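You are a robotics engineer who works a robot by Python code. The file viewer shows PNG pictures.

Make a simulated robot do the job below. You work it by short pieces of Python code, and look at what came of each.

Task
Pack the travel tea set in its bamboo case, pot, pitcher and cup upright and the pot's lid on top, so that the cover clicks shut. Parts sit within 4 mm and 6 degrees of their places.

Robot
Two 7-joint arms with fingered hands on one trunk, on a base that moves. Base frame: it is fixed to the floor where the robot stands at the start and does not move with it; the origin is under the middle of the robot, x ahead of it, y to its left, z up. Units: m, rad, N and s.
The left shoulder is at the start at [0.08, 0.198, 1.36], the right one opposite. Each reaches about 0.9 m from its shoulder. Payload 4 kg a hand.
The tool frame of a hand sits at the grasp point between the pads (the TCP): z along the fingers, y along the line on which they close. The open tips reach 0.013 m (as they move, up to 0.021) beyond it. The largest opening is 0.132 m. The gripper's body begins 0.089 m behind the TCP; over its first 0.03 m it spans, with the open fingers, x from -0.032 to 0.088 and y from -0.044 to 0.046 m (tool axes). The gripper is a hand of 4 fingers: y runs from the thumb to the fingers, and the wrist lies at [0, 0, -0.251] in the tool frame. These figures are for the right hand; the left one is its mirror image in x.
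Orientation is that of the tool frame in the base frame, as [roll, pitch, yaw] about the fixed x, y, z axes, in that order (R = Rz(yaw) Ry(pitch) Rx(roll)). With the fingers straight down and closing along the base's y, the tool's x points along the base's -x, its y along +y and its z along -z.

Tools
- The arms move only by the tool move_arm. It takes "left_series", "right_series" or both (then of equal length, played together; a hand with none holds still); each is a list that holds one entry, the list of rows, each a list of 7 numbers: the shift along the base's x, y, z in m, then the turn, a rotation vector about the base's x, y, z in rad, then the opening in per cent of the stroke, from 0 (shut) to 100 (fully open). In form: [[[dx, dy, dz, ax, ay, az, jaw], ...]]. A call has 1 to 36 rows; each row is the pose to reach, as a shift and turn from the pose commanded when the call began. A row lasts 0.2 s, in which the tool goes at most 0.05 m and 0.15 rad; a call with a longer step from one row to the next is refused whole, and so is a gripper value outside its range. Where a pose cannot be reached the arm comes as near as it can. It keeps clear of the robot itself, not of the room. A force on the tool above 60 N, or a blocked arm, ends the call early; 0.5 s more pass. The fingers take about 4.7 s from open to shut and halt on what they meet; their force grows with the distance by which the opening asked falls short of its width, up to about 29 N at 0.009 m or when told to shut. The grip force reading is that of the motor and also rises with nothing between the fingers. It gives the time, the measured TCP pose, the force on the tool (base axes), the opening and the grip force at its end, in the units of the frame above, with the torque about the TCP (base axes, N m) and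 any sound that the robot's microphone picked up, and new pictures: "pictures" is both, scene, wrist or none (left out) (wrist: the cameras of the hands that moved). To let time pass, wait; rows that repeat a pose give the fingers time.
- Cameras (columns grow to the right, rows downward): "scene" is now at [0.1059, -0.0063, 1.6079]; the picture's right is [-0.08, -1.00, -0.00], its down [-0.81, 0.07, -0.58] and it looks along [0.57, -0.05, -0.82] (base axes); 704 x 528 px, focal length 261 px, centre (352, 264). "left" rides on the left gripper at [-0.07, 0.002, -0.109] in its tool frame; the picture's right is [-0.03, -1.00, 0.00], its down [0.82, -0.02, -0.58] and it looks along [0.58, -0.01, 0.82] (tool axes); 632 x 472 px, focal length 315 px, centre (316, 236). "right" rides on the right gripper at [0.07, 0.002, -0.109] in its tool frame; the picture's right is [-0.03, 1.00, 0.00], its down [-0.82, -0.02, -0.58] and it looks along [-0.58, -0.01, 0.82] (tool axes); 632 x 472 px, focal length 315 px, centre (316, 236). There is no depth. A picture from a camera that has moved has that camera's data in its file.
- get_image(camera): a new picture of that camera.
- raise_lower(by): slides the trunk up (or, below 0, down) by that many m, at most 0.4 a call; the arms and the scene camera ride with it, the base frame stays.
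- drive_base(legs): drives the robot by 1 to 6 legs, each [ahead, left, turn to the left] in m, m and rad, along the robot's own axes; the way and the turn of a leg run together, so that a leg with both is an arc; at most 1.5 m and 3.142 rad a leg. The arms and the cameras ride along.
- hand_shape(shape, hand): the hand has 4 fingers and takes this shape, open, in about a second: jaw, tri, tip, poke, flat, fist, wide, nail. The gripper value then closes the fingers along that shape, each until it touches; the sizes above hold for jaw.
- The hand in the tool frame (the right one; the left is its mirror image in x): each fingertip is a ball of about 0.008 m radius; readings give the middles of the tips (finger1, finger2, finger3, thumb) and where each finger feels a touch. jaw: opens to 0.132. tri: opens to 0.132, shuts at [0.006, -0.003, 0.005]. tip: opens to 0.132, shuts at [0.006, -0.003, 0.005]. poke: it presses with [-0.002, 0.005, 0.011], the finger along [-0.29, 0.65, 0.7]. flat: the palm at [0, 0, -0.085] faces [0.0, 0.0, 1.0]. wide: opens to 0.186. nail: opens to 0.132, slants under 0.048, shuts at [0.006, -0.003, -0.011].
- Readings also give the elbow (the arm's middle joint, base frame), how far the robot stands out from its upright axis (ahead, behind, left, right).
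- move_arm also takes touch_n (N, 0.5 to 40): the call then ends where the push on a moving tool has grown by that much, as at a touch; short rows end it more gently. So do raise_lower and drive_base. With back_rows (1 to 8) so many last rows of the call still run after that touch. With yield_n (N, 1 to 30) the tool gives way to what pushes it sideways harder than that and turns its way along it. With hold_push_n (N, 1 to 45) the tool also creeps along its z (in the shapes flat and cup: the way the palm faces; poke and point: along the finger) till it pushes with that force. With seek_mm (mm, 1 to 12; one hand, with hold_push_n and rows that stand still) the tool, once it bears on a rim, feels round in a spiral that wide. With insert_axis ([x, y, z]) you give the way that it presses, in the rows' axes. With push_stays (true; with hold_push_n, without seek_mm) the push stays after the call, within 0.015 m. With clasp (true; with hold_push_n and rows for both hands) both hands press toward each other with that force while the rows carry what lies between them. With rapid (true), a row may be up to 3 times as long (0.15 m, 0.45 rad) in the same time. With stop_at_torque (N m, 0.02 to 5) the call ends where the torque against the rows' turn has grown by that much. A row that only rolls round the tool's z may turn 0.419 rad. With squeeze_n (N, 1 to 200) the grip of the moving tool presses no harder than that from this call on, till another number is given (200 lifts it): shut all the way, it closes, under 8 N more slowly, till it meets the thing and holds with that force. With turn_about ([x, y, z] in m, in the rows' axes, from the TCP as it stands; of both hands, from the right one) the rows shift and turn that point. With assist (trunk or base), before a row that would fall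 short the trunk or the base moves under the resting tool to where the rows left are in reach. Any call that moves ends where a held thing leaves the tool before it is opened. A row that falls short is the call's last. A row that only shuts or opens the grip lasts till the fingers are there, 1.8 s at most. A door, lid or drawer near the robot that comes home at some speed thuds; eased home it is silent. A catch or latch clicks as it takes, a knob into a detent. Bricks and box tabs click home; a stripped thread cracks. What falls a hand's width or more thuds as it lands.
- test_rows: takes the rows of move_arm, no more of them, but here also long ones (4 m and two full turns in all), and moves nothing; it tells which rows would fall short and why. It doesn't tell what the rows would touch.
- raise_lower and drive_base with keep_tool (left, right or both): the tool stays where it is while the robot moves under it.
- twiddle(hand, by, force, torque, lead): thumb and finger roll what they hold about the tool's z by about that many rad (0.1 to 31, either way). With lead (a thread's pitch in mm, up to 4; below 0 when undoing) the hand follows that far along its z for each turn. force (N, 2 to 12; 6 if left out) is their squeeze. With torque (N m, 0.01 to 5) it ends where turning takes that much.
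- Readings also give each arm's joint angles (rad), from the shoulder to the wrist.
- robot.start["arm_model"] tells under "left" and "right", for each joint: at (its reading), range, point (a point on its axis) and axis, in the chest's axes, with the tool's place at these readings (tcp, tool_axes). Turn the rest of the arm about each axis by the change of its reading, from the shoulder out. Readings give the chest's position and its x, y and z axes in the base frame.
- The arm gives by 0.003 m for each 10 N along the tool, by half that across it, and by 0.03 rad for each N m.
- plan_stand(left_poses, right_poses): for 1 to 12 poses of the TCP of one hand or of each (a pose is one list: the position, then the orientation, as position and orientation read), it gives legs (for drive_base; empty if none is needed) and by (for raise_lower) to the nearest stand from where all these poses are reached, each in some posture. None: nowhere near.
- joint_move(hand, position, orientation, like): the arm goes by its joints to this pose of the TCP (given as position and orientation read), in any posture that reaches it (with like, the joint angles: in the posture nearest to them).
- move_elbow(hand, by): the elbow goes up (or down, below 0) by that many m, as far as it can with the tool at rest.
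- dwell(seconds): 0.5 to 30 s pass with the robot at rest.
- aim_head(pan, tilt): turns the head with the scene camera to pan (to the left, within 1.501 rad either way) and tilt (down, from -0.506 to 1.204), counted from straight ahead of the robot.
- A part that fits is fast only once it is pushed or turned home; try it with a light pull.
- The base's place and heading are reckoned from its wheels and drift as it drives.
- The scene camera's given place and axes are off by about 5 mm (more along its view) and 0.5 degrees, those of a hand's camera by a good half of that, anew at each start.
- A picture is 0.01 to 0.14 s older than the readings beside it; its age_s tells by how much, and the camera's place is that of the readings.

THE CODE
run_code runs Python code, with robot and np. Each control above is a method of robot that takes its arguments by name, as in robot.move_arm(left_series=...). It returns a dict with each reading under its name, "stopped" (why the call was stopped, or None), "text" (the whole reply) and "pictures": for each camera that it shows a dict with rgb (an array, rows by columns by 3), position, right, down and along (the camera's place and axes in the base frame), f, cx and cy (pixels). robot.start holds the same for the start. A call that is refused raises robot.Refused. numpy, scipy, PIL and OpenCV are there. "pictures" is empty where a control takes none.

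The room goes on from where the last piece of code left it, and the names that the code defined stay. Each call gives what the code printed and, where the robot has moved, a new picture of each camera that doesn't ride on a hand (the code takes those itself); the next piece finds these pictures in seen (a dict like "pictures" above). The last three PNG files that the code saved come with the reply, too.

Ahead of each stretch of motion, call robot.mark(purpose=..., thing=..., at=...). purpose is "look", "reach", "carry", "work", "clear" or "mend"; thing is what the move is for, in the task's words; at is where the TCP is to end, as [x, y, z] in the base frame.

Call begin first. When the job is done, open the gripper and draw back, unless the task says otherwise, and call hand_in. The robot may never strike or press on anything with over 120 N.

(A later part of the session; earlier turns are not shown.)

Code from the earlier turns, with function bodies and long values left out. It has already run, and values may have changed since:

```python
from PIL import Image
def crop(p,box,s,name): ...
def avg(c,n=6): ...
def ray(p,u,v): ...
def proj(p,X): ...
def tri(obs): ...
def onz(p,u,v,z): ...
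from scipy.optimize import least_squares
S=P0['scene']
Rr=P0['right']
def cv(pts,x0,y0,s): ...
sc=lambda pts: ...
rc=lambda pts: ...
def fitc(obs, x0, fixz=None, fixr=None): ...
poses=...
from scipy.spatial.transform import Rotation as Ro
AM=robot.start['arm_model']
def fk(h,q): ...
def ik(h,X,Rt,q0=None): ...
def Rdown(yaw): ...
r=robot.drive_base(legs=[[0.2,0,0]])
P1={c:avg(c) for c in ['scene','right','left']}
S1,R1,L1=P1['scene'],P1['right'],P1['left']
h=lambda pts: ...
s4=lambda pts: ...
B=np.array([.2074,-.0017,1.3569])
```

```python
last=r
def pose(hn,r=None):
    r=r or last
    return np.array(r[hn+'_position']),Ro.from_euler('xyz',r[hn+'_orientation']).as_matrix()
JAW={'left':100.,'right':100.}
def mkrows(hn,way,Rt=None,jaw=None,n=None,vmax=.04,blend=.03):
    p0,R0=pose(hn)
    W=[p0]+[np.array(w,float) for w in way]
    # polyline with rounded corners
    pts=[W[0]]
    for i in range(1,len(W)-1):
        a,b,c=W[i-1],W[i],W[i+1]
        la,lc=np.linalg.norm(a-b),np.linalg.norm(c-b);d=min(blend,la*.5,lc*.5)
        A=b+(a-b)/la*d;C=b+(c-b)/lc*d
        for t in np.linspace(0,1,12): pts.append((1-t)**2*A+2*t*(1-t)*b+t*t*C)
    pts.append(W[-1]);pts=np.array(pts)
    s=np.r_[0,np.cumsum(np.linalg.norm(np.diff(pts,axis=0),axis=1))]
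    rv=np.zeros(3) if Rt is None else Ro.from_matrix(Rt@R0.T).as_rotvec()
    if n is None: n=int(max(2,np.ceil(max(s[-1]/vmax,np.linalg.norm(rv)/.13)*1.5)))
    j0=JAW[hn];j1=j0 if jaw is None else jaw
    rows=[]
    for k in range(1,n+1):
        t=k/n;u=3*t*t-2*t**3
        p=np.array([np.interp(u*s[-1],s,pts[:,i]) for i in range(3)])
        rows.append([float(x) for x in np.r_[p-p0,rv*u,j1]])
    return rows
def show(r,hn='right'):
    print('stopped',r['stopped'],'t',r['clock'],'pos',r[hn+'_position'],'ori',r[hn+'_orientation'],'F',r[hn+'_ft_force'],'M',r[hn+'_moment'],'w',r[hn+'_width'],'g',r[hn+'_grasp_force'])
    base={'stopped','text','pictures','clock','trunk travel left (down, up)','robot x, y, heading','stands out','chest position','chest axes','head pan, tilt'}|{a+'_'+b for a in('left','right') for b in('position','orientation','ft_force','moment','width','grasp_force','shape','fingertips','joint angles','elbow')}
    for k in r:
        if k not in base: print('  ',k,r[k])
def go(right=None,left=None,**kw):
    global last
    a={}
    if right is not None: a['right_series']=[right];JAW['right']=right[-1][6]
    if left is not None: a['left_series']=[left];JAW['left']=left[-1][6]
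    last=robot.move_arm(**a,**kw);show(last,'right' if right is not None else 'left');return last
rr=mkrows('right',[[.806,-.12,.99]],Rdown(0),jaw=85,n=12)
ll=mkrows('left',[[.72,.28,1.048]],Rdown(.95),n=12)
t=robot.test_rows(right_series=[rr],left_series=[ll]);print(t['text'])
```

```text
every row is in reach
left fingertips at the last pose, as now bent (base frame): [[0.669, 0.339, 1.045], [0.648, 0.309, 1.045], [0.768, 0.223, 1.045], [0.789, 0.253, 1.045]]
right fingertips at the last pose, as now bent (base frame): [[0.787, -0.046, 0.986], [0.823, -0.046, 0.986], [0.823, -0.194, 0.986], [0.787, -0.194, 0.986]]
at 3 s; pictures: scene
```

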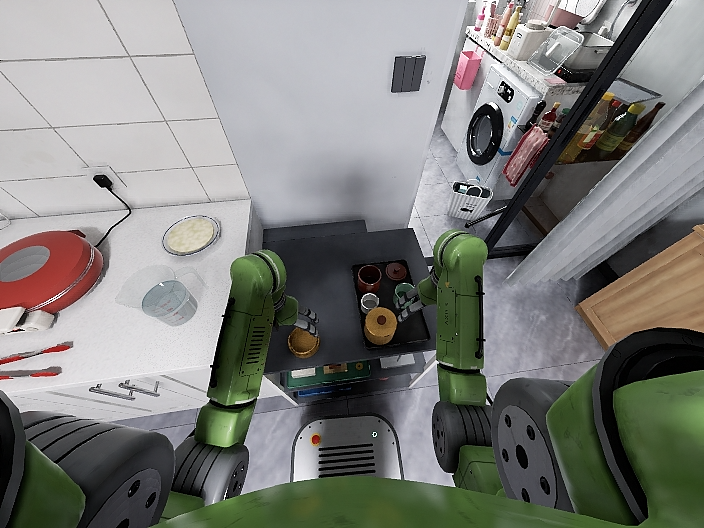

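```python
RD1=last
robot.mark(purpose='reach',thing='pot',at=[.806,-.12,.99])
go(rr,ll); RD2=last; show(last,'left'); print(last['right_fingertips'],last['chest position'])
P2={c:avg(c) for c in ['scene','right','left']}
crop(P2['right'],(0,0,632,472),2,'r.png')
crop(P2['left'],(0,0,632,472),2,'l.png')
```

```text
stopped None t 6.8 pos [0.8049, -0.1201, 0.9899] ori [-3.141, 0.0, -3.141] F [0.1, -0.8, -0.1] M [0.0, 0.02, 0.0] w 0.1109 g 0.0
   left joints allow a turn about the tool's z of [1.047, -5.061]
   right joints allow a turn about the tool's z of [2.443, -4.014]
stopped None t 6.8 pos [0.7185, 0.281, 1.0499] ori [3.141, 0.007, -2.196] F [-0.1, -0.7, -0.3] M [-0.01, 0.01, 0.02] w 0.1318 g 0.0
   left joints allow a turn about the tool's z of [1.047, -5.061]
   right joints allow a turn about the tool's z of [2.443, -4.014]
[[0.0185, 0.0637, 0.0044], [-0.018, 0.0638, 0.0051], [-0.0177, -0.0641, 0.0047], [0.0171, -0.0643, 0.0056]] [0.2085, 0.0009, 1.3543]
at 7 s; pictures: scene, r.png, l.png
```

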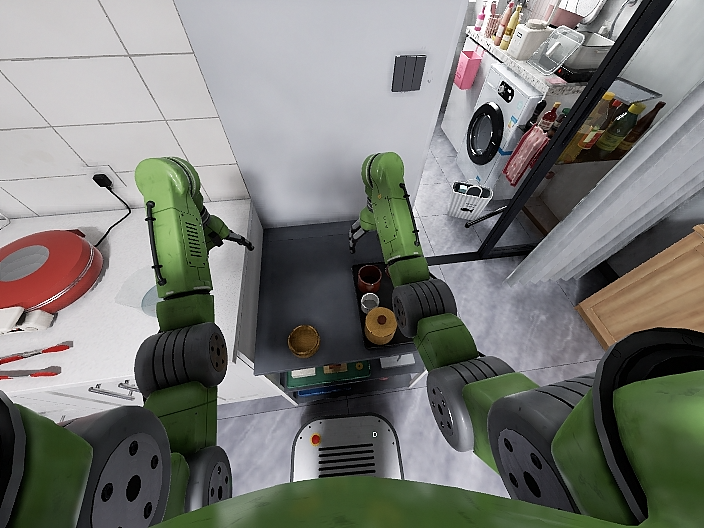

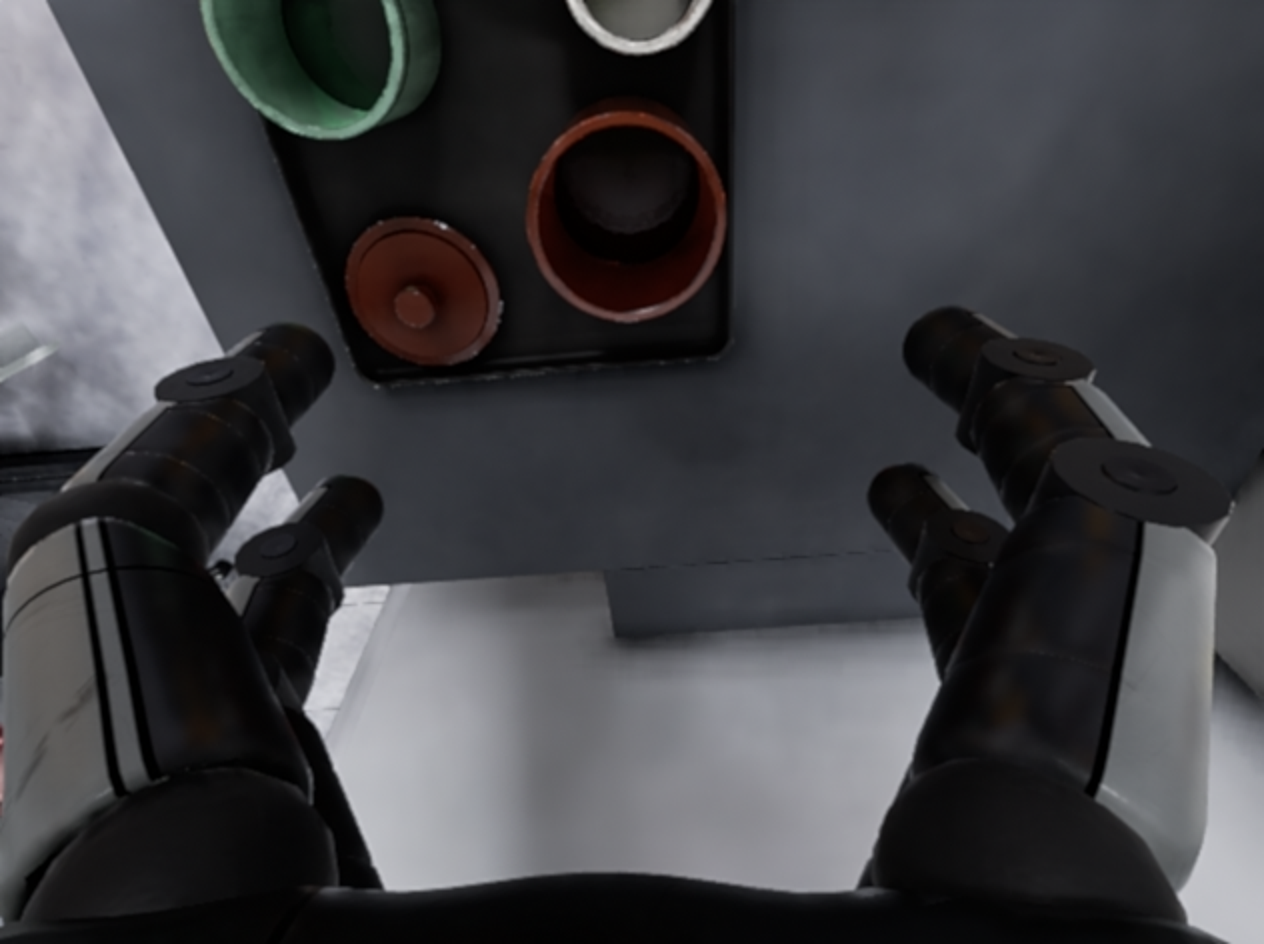

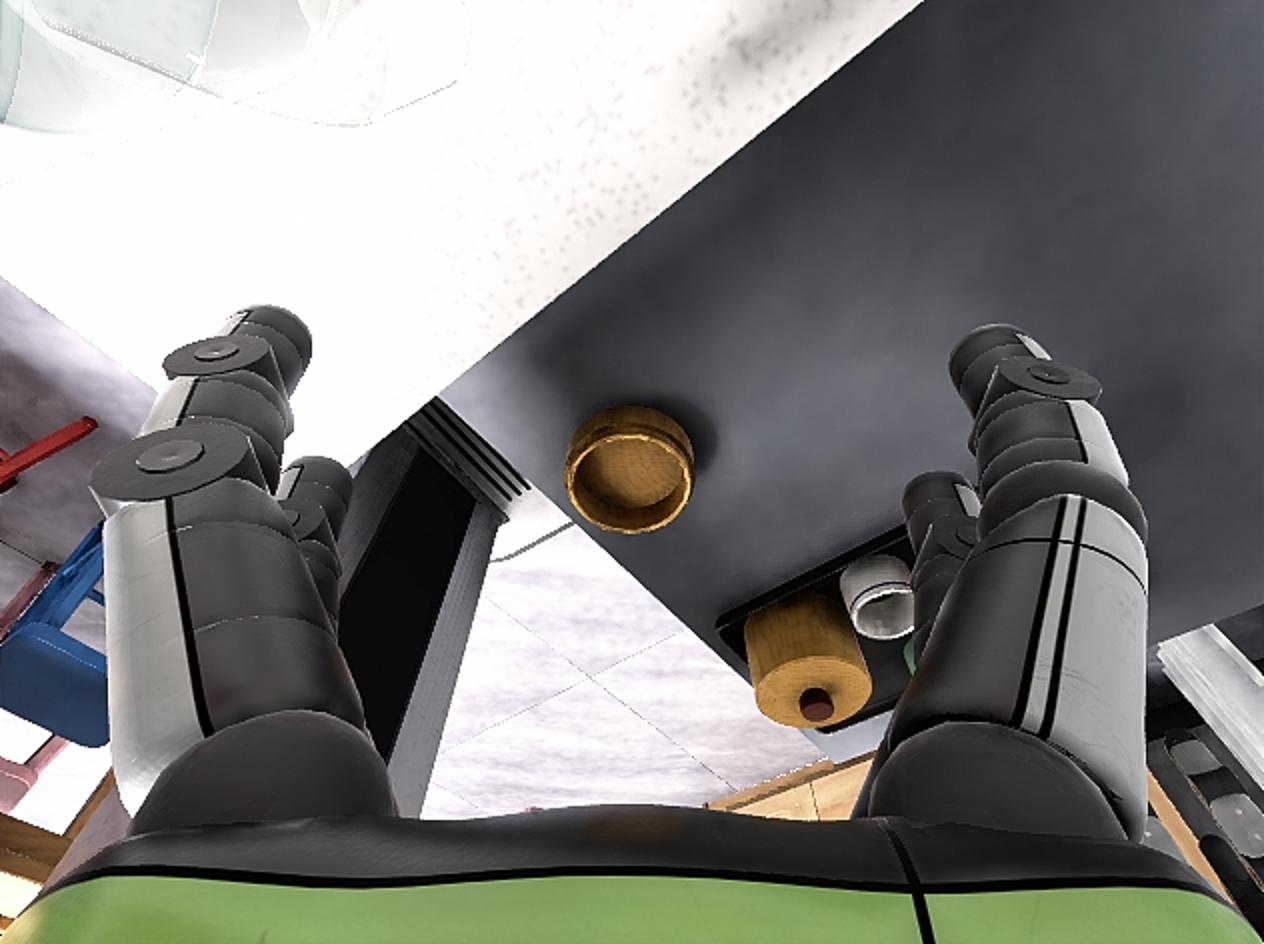

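```python
S2,R2,L2=P2['scene'],P2['right'],P2['left']
for z in (.87,.89,.91,.93):
    print(z,np.round(onz(L2,462,0,z),3),np.round(onz(L2,220,197,z),3),'|',np.round(onz(L1,0,72,z),3),np.round(onz(L1,70,205,z),3))
print('case',fitc([(L1,h([(568,140),(792,135),(682,14),(678,266),(603,50),(762,50),(760,225),(598,225)])),(L2,h([(568,484),(692,484),(630,433),(630,534)]))],[.6,.1,.8,.04]))
print('pot',fitc([(R1,h([(779,632),(927,608),(855,571),(845,673),(800,590),(905,580),(905,650),(800,662)])),(R2,h([(526,212),(726,212),(626,110),(628,323)]))],[.8,-.1,.8,.04]))
```

```text
0.87 [0.852 0.286 0.87 ] [0.59  0.268 0.87 ] | [0.607 0.307 0.87 ] [0.522 0.304 0.87 ]
0.89 [0.845 0.289 0.89 ] [0.601 0.273 0.89 ] | [0.61  0.289 0.89 ] [0.534 0.286 0.89 ]
0.91 [0.839 0.293 0.91 ] [0.613 0.277 0.91 ] | [0.614 0.271 0.91 ] [0.546 0.269 0.91 ]
0.93 [0.832 0.297 0.93 ] [0.624 0.282 0.93 ] | [0.617 0.253 0.93 ] [0.558 0.251 0.93 ]
case (array([0.5969, 0.11  , 0.7786, 0.046 ]), 0.92)
pot (array([ 0.8023, -0.122 ,  0.8257,  0.0417]), 0.78)
at 7 s; pictures: none, as the robot has not moved
```

```python
robot.mark(purpose='reach',thing='pot',at=[.805,-.12,.89])
last=robot.raise_lower(by=-0.10); RD3=last; show(last); show(last,'left')
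P3={c:avg(c) for c in ['scene','right','left']}
crop(P3['right'],(0,0,632,472),2,'r.png')
crop(P3['left'],(0,0,632,472),2,'l.png')
```

```text
stopped None t 8.5 pos [0.8044, -0.1204, 0.8912] ori [-3.141, 0.0, -3.141] F [-0.4, -0.3, 0.4] M [0.01, 0.01, -0.04] w 0.1109 g 0.1
stopped None t 8.5 pos [0.7196, 0.2814, 0.9499] ori [3.141, 0.007, -2.196] F [0.4, 0.5, -0.2] M [-0.01, 0.03, 0.0] w 0.1318 g 0.1
at 9 s; pictures: scene, r.png, l.png
```

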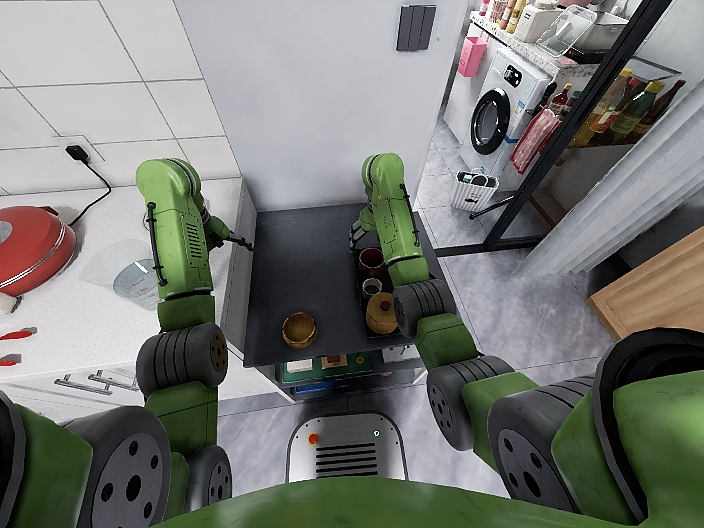

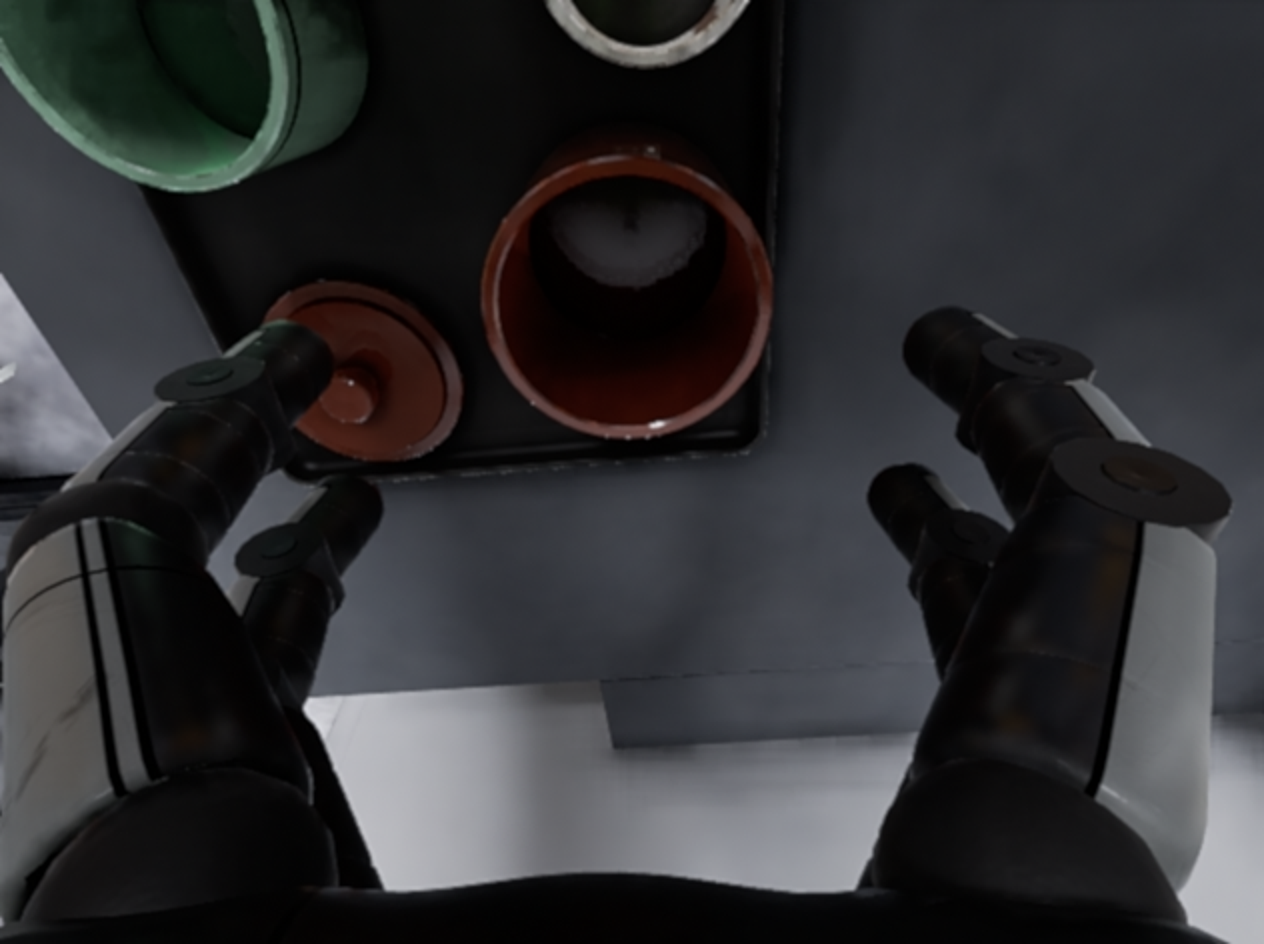

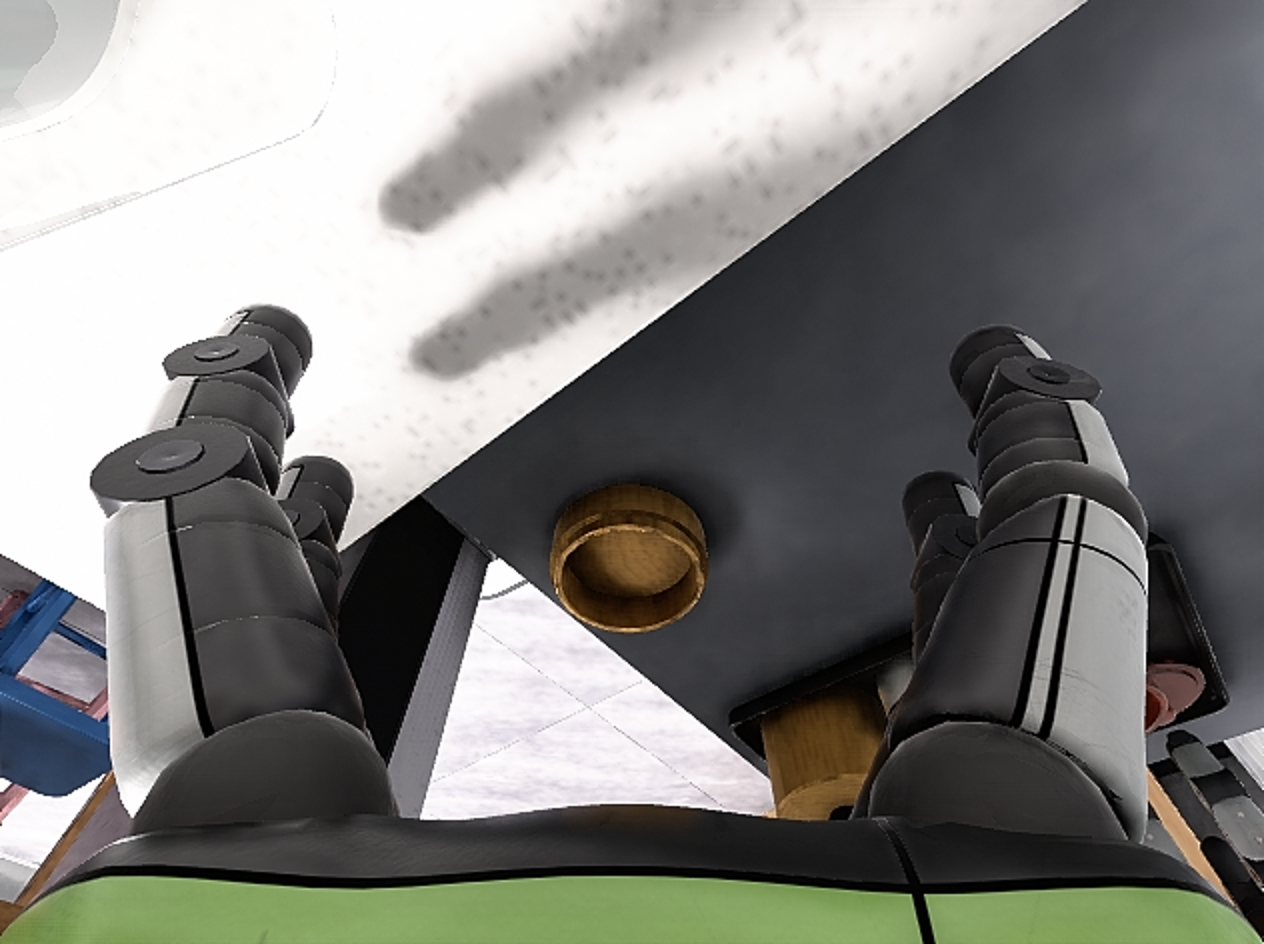

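```python
S3,R3,L3=P3['scene'],P3['right'],P3['left']
from PIL import ImageDraw
from scipy.ndimage import map_coordinates, gaussian_filter1d
def circ(c,t=None):
    t=np.linspace(0,2*np.pi,181) if t is None else t
    return np.stack([c[0]+c[3]*np.cos(t),c[1]+c[3]*np.sin(t),c[2]+0*t],1)
def view(p,box,s,name,circs=(),pts=(),gam=.7):
    a=(np.clip(np.asarray(p['rgb'],float)/255,0,1)**gam*255).astype(np.uint8)
    im=Image.fromarray(a).crop(box);im=im.resize((int(im.width*s),int(im.height*s)),Image.BICUBIC)
    d=ImageDraw.Draw(im)
    for c in circs:
        for u,v in (proj(p,circ(c,np.linspace(0,2*np.pi,90)))-box[:2])*s: d.ellipse([u-1,v-1,u+1,v+1],fill=(0,255,255))
    for q in pts:
        u,v=(np.array(q)-box[:2])*s;d.ellipse([u-1.5,v-1.5,u+1.5,v+1.5],fill=(255,255,0))
    if name: im.save(name)
    return im
view(L3,(265,230,365,330),10,'a.png')
view(L1,(270,0,410,140),7,'b.png')
view(R1,(275,190,485,350),6,'c.png')
```

```text
at 9 s; pictures: a.png, b.png, c.png
```

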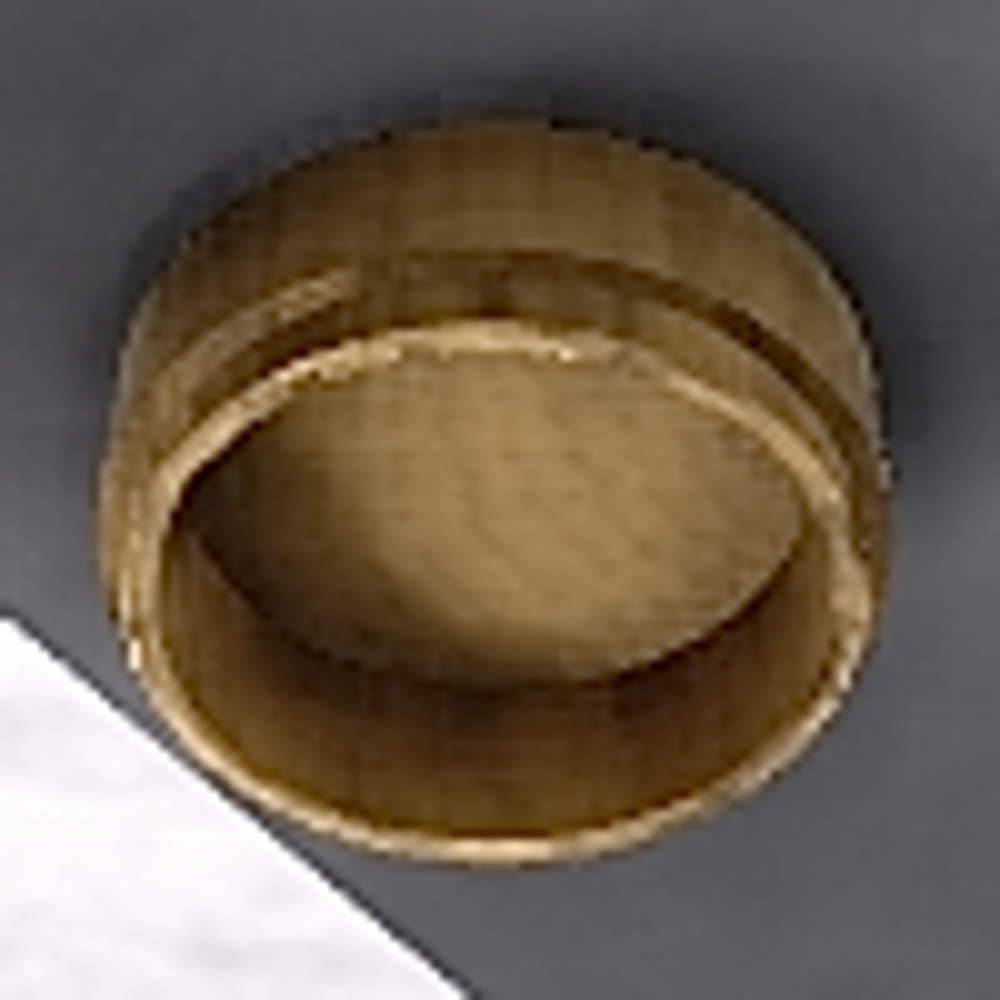

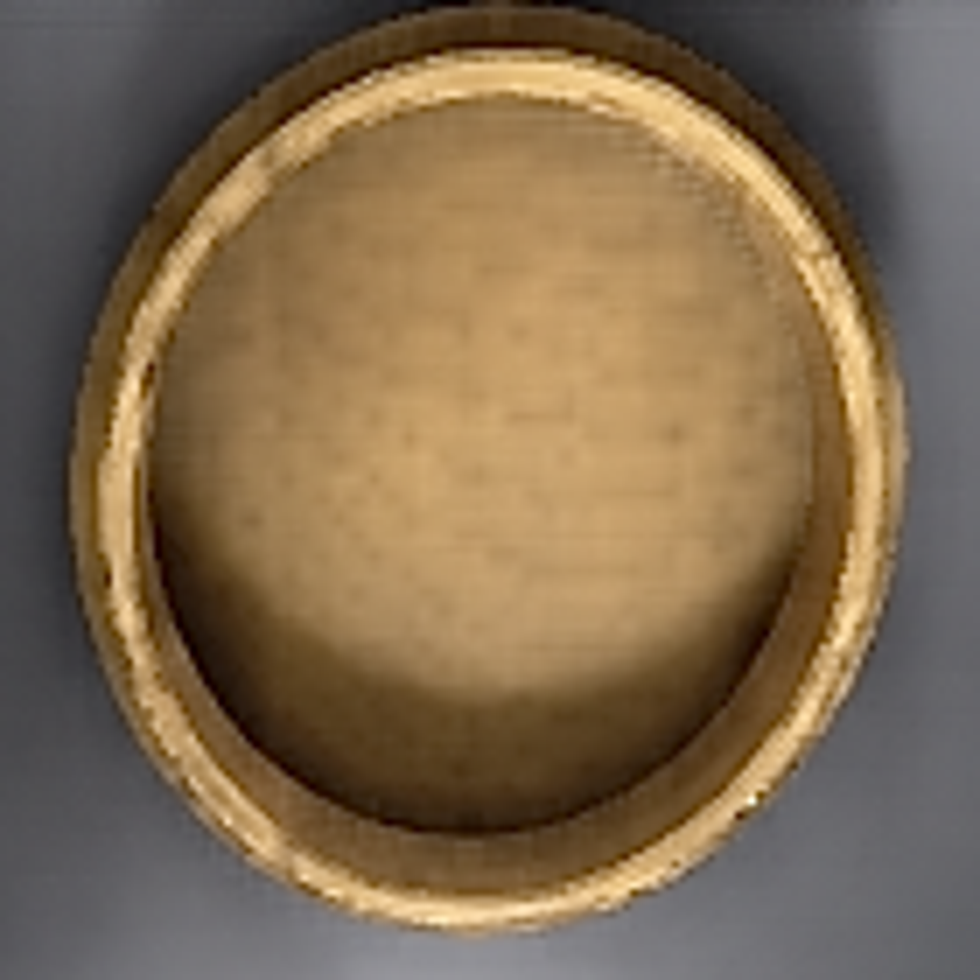

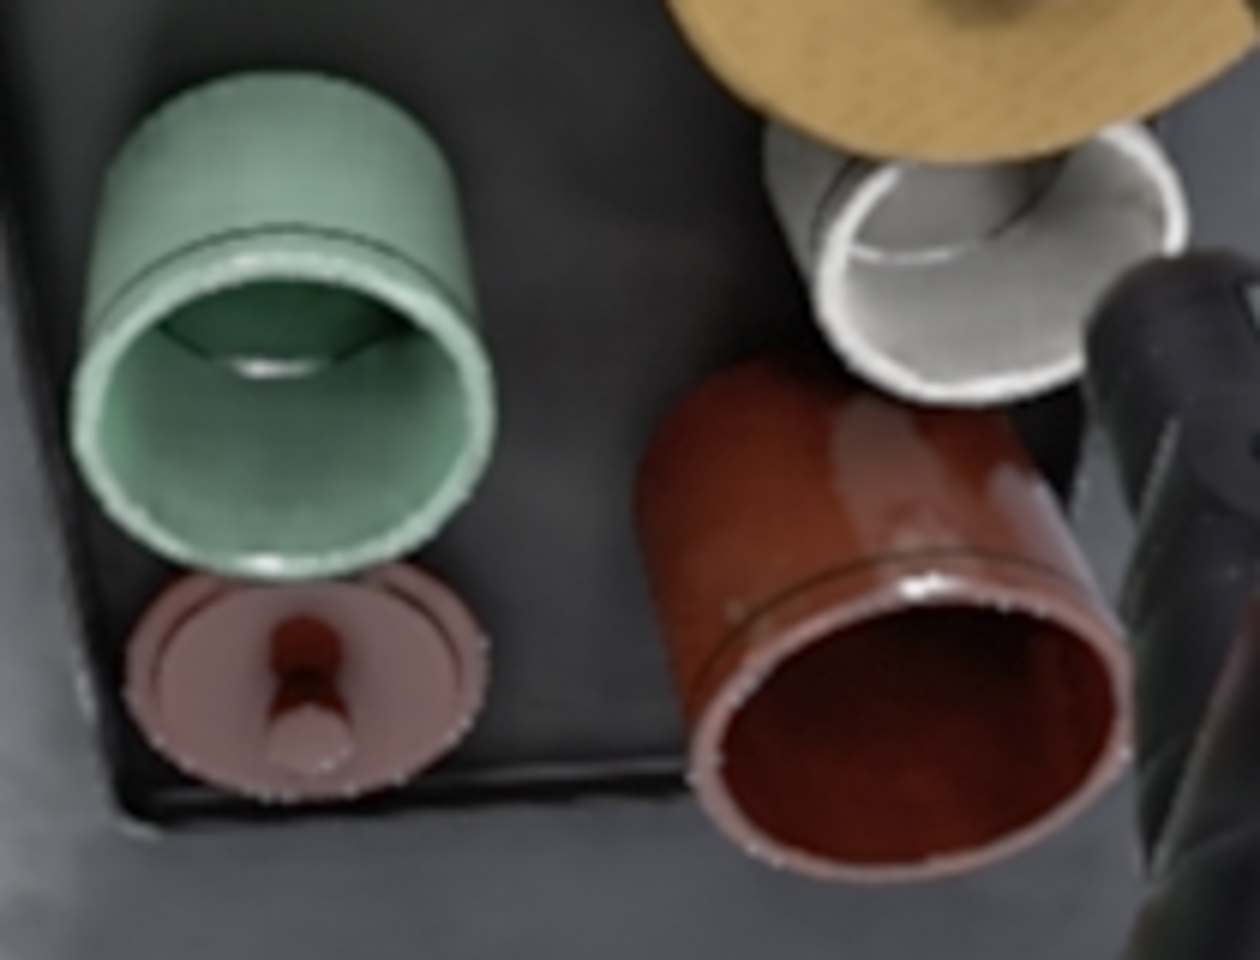

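```python
def chan(p,kind):
    a=np.asarray(p['rgb'],float)
    if kind=='lum': return a.mean(2)
    if kind=='R': return a[...,0]
    if kind=='G': return a[...,1]
    if kind=='red': return a[...,0]-a[...,2]
    if kind=='green': return a[...,1]-a[...,0]
    if kind=='wood': return a[...,0]-.8*a[...,2]
def edges(p,c,kind,pol,w=3,tr=(0,360),n=72,thr=2):
    # pol=+1: brighter inside than outside
    I=chan(p,kind);t=np.radians(np.linspace(tr[0],tr[1],n,endpoint=False))
    a=proj(p,circ(c,t));b=proj(p,circ(c,t+1e-3))-a;b/=np.linalg.norm(b,axis=1)[:,None]
    nn=np.stack([b[:,1],-b[:,0]],1);c0=proj(p,np.array(c[:3]));nn*=np.sign(((a-c0)*nn).sum(1))[:,None]
    s=np.arange(-w-2,w+2.01,.1);out=[]
    for A,N,T in zip(a,nn,b):
        if not(4<A[0]<I.shape[1]-4 and 4<A[1]<I.shape[0]-4): continue
        v=np.mean([map_coordinates(I,[A[1]+k*T[1]+s*N[1]-.5,A[0]+k*T[0]+s*N[0]-.5],order=1,mode='nearest') for k in(-1,0,1)],0)
        g=-pol*gaussian_filter1d(v,5,order=1)*10;g[:20]=0;g[-20:]=0;i=np.argmax(g)
        if g[i]>thr and 20<i<len(s)-21: out.append(A+N*s[i])
    return np.array(out).reshape(-1,2)
def cres(p,c,pts):
    pts=np.asarray(pts,float)
    d=p['along']+np.outer((pts[:,0]-p['cx'])/p['f'],p['right'])+np.outer((pts[:,1]-p['cy'])/p['f'],p['down'])
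    X=p['position']+d*((c[2]-p['position'][2])/d[:,2])[:,None]
    t=np.arctan2(X[:,1]-c[1],X[:,0]-c[0])
    a=proj(p,circ(c,t));b=proj(p,circ(c,t+1e-3))-a;b/=np.linalg.norm(b,axis=1)[:,None];e=pts-a
    return e[:,0]*b[:,1]-e[:,1]*b[:,0]
def fit2(obs,c0,free=(0,1,2,3)):
    c0=np.array(c0,float);free=list(free)
    def un(x): c=c0.copy();c[free]=x;return c
    s=least_squares(lambda x:np.concatenate([cres(p,un(x),q) for p,q in obs if len(q)]),c0[free],x_scale=1e-3,loss='soft_l1',f_scale=.4)
    return un(s.x),float(np.median(np.abs(s.fun))),len(s.fun)
def auto(specs,c0,free=(0,1,2,3),ws=(3,2,1.5)):
    c=np.array(c0,float)
    for w in ws:
        obs=[(sp[0],edges(sp[0],c,sp[1],sp[2],w,*(sp[3:]))) for sp in specs]
        c,e,n=fit2(obs,c,free)
    print(np.round(c,4),'med',round(e,2),'n',n);return c,obs
np.set_printoptions(suppress=True,linewidth=150)
print('pot out');pot,o1=auto([(R1,'R',1,(-130,30)),(R2,'R',1),(R3,'R',1)],[.8023,-.122,.8257,.0417])
print('pot in');poti,o2=auto([(R1,'lum',-1),(R2,'lum',-1),(R3,'lum',-1)],pot-[0,0,0,.004])
print('pitcher');pit,o3=auto([(R1,'G',1,(-100,100)),(R2,'G',1,(-120,60)),(R3,'G',1,(-120,60))],[.729,-.238,.820,.036])
print('pitcher in');piti,o4=auto([(R1,'R',-1)],pit-[0,0,0,.004],free=(3,))
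cup0,_=fitc([(R1,cv([(813,275),(1187,215),(960,405),(850,365),(1080,372),(1160,145)],275,190,6)),(R2,h([(567,3),(640,56),(712,3)])),(R3,h([(547,3),(645,69),(748,3)]))],[.72,-.11,.8,.03]);print(cup0)
print('cup');cup,o5=auto([(R1,'lum',1,(-110,20)),(R1,'lum',1,(60,110)),(R2,'lum',1),(R3,'lum',1)],cup0)
print('cup in');cupi,_=auto([(R2,'lum',-1),(R3,'lum',-1)],cup-[0,0,0,.004],free=(3,))
lid0,_=fitc([(R1,cv([(127,680),(488,665),(305,802),(180,765),(435,760)],275,190,6)),(R2,h([(345,275),(502,305),(408,217),(438,366)])),(R3,h([(463,390),(335,281),(380,461)]))],[.83,-.23,.75,.04]);print(lid0)
print('lid');lid,o6=auto([(R1,'R',1,(-110,110)),(R2,'R',1),(R3,'R',1,(-30,200))],lid0)
print('knob',fitc([(R1,cv([(272,738),(352,738),(312,704),(312,774)],275,190,6)),(R2,h([(394,305),(434,309),(414,287),(414,328)])),(R3,h([(318,397),(372,402),(345,376),(347,425)]))],[.83,-.23,.77,.01]))
view(R1,(275,190,485,350),6,'a.png',[pot,poti,pit,piti,cup,cupi,lid])
view(R2,(90,0,390,200),4,'b.png',[pot,poti,pit,piti,cup,cupi,lid])
view(R3,(0,0,400,250),3,'c.png',[pot,poti,pit,piti,cup,cupi,lid])
```

```text
pot out
[ 0.8015 -0.122   0.8291  0.0407] med 0.39 n 179
pot in
[ 0.8014 -0.1215  0.8287  0.0366] med 0.38 n 177
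pitcher
[ 0.7299 -0.238   0.8204  0.0351] med 0.25 n 115
pitcher in
[ 0.7299 -0.238   0.8204  0.031 ] med 0.3 n 72
[ 0.7131 -0.1149  0.7997  0.0312]
cup
[ 0.7132 -0.1146  0.7996  0.0305] med 0.19 n 146
cup in
[ 0.7132 -0.1146  0.7996  0.0258] med 0.35 n 27
[ 0.8507 -0.2331  0.7666  0.0409]
lid
[ 0.851  -0.2336  0.7665  0.0406] med 0.51 n 207
knob (array([ 0.8498, -0.2332,  0.786 ,  0.0105]), 1.05)
at 9 s; pictures: a.png, b.png, c.png
```

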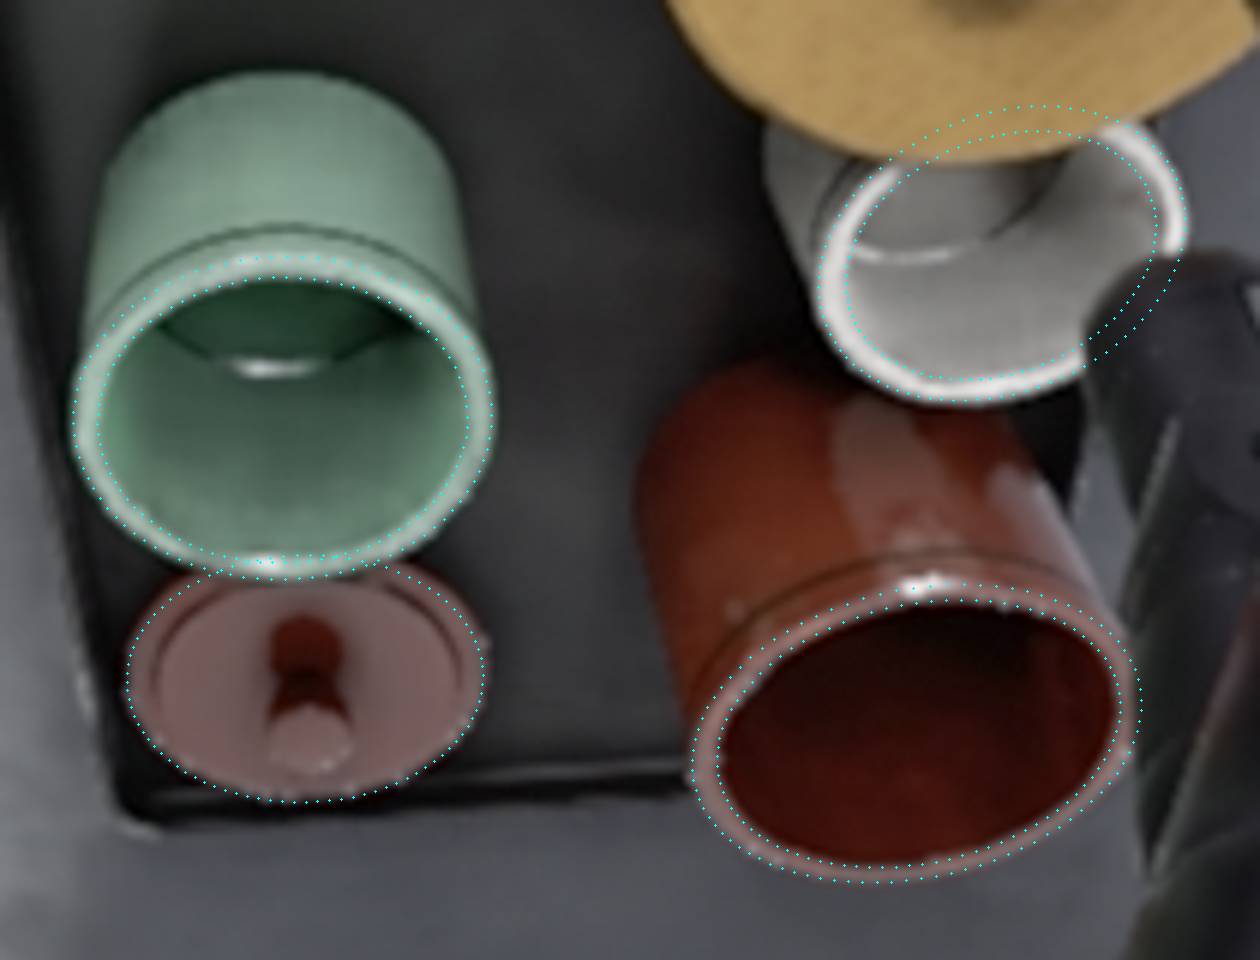

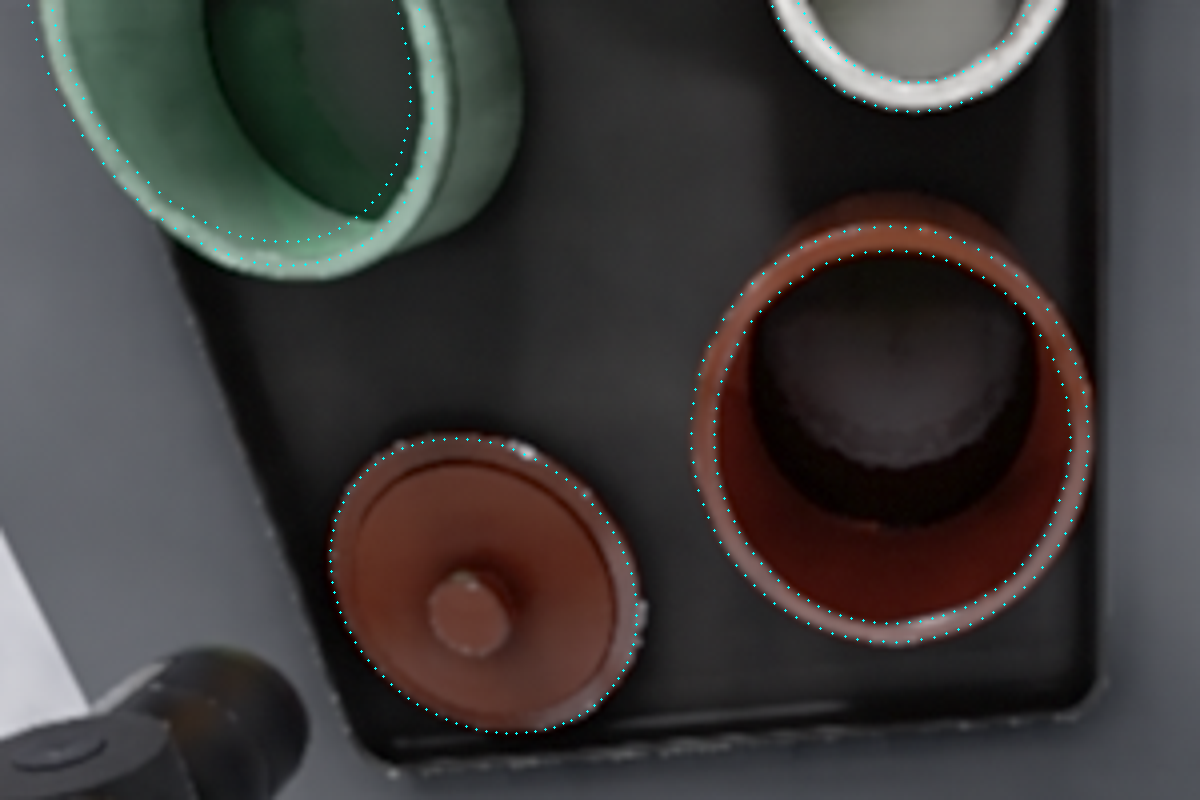

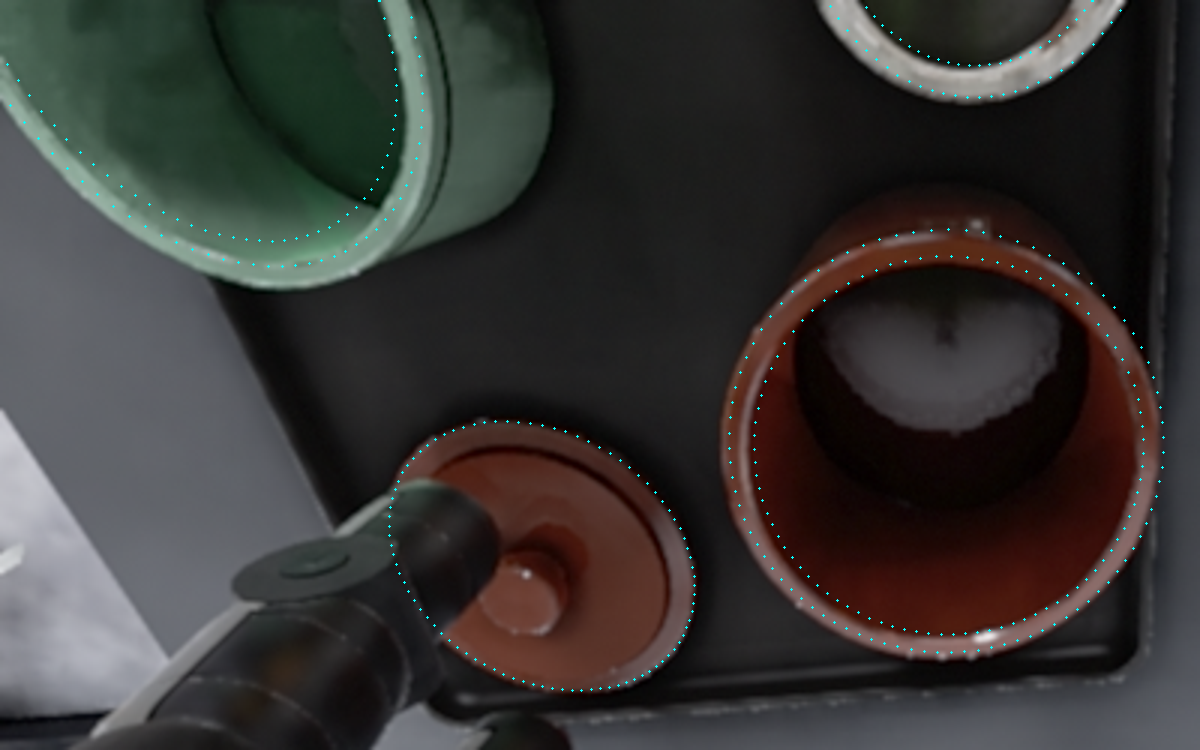

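```python
def linepts(p,a,b,mode,w=5,n=60):
    I=chan(p,'lum');a=np.array(a,float);b=np.array(b,float);T=(b-a)/np.linalg.norm(b-a);N=np.array([-T[1],T[0]])
    s=np.arange(-w-2,w+2.01,.1);out=[]
    for t in np.linspace(0,1,n):
        A=a+(b-a)*t
        v=np.mean([map_coordinates(I,[A[1]+k*T[1]+s*N[1]-.5,A[0]+k*T[0]+s*N[0]-.5],order=1,mode='nearest') for k in(-2,-1,0,1,2)],0)
        g=np.abs(gaussian_filter1d(v,6,order=1)) if mode=='e' else gaussian_filter1d(v,10,order=2)
        g[:20]=-1e9;g[-20:]=-1e9;out.append(A+N*s[np.argmax(g)])
    return np.array(out)
def undist(p,q,k):
    x=(np.asarray(q,float)-[p['cx'],p['cy']])/p['f'];u=x.copy()
    for i in range(15): u=x/(1+k*(u**2).sum(-1,keepdims=True))
    return u
def lres(p,q,k):
    u=undist(p,q,k)*p['f'];m=np.ones(len(u),bool)
    for i in range(3):
        c=u[m].mean(0);n=np.linalg.svd(u[m]-c)[2][1];e=(u-c)@n;m=np.abs(e)<max(3*np.median(np.abs(e)),.3)
    return np.sqrt(np.mean(e[m]**2))
Ls={'R tile':(Rr,linepts(Rr,(3,131),(628,66),'l')),'R table':(R1,linepts(R1,(160,64),(628,11),'e')),
'L counter':(L3,linepts(L3,(540,2),(175,273),'e')),'L counter2':(L2,linepts(L2,(458,2),(180,230),'e')),'L table':(L1,linepts(L1,(192,157),(628,139),'e'))}
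for nme,(p,q) in Ls.items(): print(nme,[(k,round(lres(p,q,k),2)) for k in (-.09,-.07,-.06,-.05,-.04,-.03,-.02,-.01,0,.01,.02)])
```

```text
R tile [(-0.09, np.float64(4.98)), (-0.07, np.float64(4.12)), (-0.06, np.float64(3.33)), (-0.05, np.float64(2.63)), (-0.04, np.float64(2.01)), (-0.03, np.float64(1.45)), (-0.02, np.float64(0.91)), (-0.01, np.float64(0.45)), (0, np.float64(0.17)), (0.01, np.float64(0.43)), (0.02, np.float64(0.79))]
R table [(-0.09, np.float64(5.33)), (-0.07, np.float64(3.8)), (-0.06, np.float64(3.09)), (-0.05, np.float64(2.52)), (-0.04, np.float64(1.97)), (-0.03, np.float64(1.61)), (-0.02, np.float64(1.31)), (-0.01, np.float64(1.2)), (0, np.float64(0.91)), (0.01, np.float64(0.91)), (0.02, np.float64(0.65))]
L counter [(-0.09, np.float64(0.96)), (-0.07, np.float64(0.77)), (-0.06, np.float64(0.63)), (-0.05, np.float64(0.51)), (-0.04, np.float64(0.39)), (-0.03, np.float64(0.25)), (-0.02, np.float64(0.16)), (-0.01, np.float64(0.1)), (0, np.float64(0.05)), (0.01, np.float64(0.1)), (0.02, np.float64(0.17))]
L counter2 [(-0.09, np.float64(0.99)), (-0.07, np.float64(0.72)), (-0.06, np.float64(0.59)), (-0.05, np.float64(0.47)), (-0.04, np.float64(0.36)), (-0.03, np.float64(0.25)), (-0.02, np.float64(0.14)), (-0.01, np.float64(0.09)), (0, np.float64(0.08)), (0.01, np.float64(0.1)), (0.02, np.float64(0.17))]
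L table [(-0.09, np.float64(1.59)), (-0.07, np.float64(1.22)), (-0.06, np.float64(1.03)), (-0.05, np.float64(0.86)), (-0.04, np.float64(0.64)), (-0.03, np.float64(0.5)), (-0.02, np.float64(0.35)), (-0.01, np.float64(0.22)), (0, np.float64(0.18)), (0.01, np.float64(0.21)), (0.02, np.float64(0.28))]
at 9 s; pictures: none, as the robot has not moved
```

```python
pit0,e=fitc([(R1,h([(574,518),(715,515),(645,461),(645,573)])),(R2,cv([(42,10),(100,140),(200,245),(310,281),(415,230),(450,80)],90,0,4)),(R3,cv([(0,82),(120,225),(280,289),(390,235),(432,100)],0,0,3))],[.72,-.24,.8,.03]);print(pit0,e)
pit,o3=auto([(R1,'G',1,(-100,100)),(R2,'G',1,(-120,40)),(R3,'G',1,(-120,40))],pit0)
piti,o4=auto([(R1,'R',-1),(R2,'R',-1),(R3,'R',-1)],pit-[0,0,0,.004],free=(3,))
c6=lambda q:cv(q,275,190,6)
print('pitcher bottom',fit2([(R1,c6([(290,70),(170,100),(400,105)])),(R2,cv([(523,90),(495,205)],90,0,4)),(R3,cv([(553,100),(520,195)],0,0,3))],[*pit[:2],.75,pit[3]],free=(2,)))
print('pitcher floor',fit2([(R1,c6([(280,375),(200,355),(380,340)])),(R2,cv([(205,20),(250,130),(360,216)],90,0,4)),(R3,cv([(210,15),(280,135),(370,203)],0,0,3))],[*pit[:2],.75,piti[3]],free=(2,)))
print('pot bottom',fit2([(R1,c6([(650,440),(700,385),(770,357)])),(R2,cv([(895,190),(980,215)],90,0,4))],[*pot[:2],.75,pot[3]],free=(2,)))
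print('pot floor',fit2([(R2,cv([(895,527),(800,480),(990,490)],90,0,4))],[*pot[:2],.75,poti[3]],free=(2,)))
print('cup floor',fit2([(R1,c6([(900,260),(1000,237),(1050,190)]))],[*cup[:2],.75,cupi[3]],free=(2,)))
print('case');
a10=lambda q:cv(q,265,230,10);b7=lambda q:cv(q,270,0,7)
ca0,e=fitc([(L1,b7([(510,48),(98,490),(888,470),(475,935)])),(L3,a10([(480,320),(495,868),(128,600),(868,600),(230,795),(770,780)]))],[.6,.11,.78,.046]);print(ca0,e)
case,oc=auto([(L1,'wood',1),(L2,'wood',1),(L3,'wood',1)],ca0,ws=(1.5,1.5))
casei,oci=auto([(L1,'wood',-1),(L2,'wood',-1),(L3,'wood',-1)],case-[0,0,0,.004],ws=(2,1.5))
print('case shoulder',fit2([(L1,b7([(510,3),(70,490),(908,450)])),(L3,a10([(490,250),(750,310),(98,520),(892,520)]))],[*case[:2],.77,.051],free=(2,3)))
print('case bottom',fit2([(L3,a10([(500,118),(280,180),(740,190)]))],[*case[:2],.75,.052],free=(2,)))
print('case floor',fit2([(L3,a10([(500,688),(700,650),(280,635)])),(L1,b7([(475,833)]))],[*case[:2],.75,casei[3]],free=(2,)))
cov0,e=fitc([(R1,h([(767,335),(925,194),(1024,290),(865,434),(830,230)])),(Rr,rc([(484,475),(918,420),(720,310),(680,590),(570,358),(850,335),(850,535),(550,560)]))],[.63,-.13,.82,.05]);print('cover',cov0,e)
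view(L3,(265,230,365,330),10,'a.png',[case,casei])
view(L1,(270,0,410,140),7,'b.png',[case,casei])
view(R1,(360,65,530,235),6,'c.png',[cov0])
```

```text
[ 0.7321 -0.2377  0.8184  0.0357] 1.88
[ 0.7323 -0.2377  0.817   0.0357] med 0.16 n 150
[ 0.7323 -0.2377  0.817   0.0315] med 0.3 n 122
pitcher bottom (array([ 0.73225589, -0.23773945,  0.75722658,  0.03566774]), 0.5295756852081932, 7)
pitcher floor (array([ 0.73225589, -0.23773945,  0.76246803,  0.03152553]), 0.7193539747746627, 9)
pot bottom (array([ 0.80148183, -0.12198179,  0.75843959,  0.04074815]), 0.7202828645115704, 5)
pot floor (array([ 0.80148183, -0.12198179,  0.7580036 ,  0.03660961]), 0.6343970074998431, 3)
cup floor (array([ 0.71322897, -0.11455122,  0.76230275,  0.02582734]), 0.1929880179675834, 3)
case
[0.5973 0.1092 0.779  0.0462] 1.37
[0.5979 0.1081 0.7777 0.0464] med 0.37 n 180
[0.5988 0.1082 0.7779 0.042 ] med 0.22 n 162
case shoulder (array([0.59792918, 0.10813679, 0.76683934, 0.04923773]), 0.4951708535195122, 7)
case bottom (array([0.59792918, 0.10813679, 0.74576371, 0.052     ]), 0.31477263655370935, 3)
case floor (array([0.59792918, 0.10813679, 0.75144697, 0.0420075 ]), 0.7967300850687873, 4)
cover [ 0.6272 -0.1363  0.8244  0.0502] 0.39
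at 9 s; pictures: a.png, b.png, c.png
```

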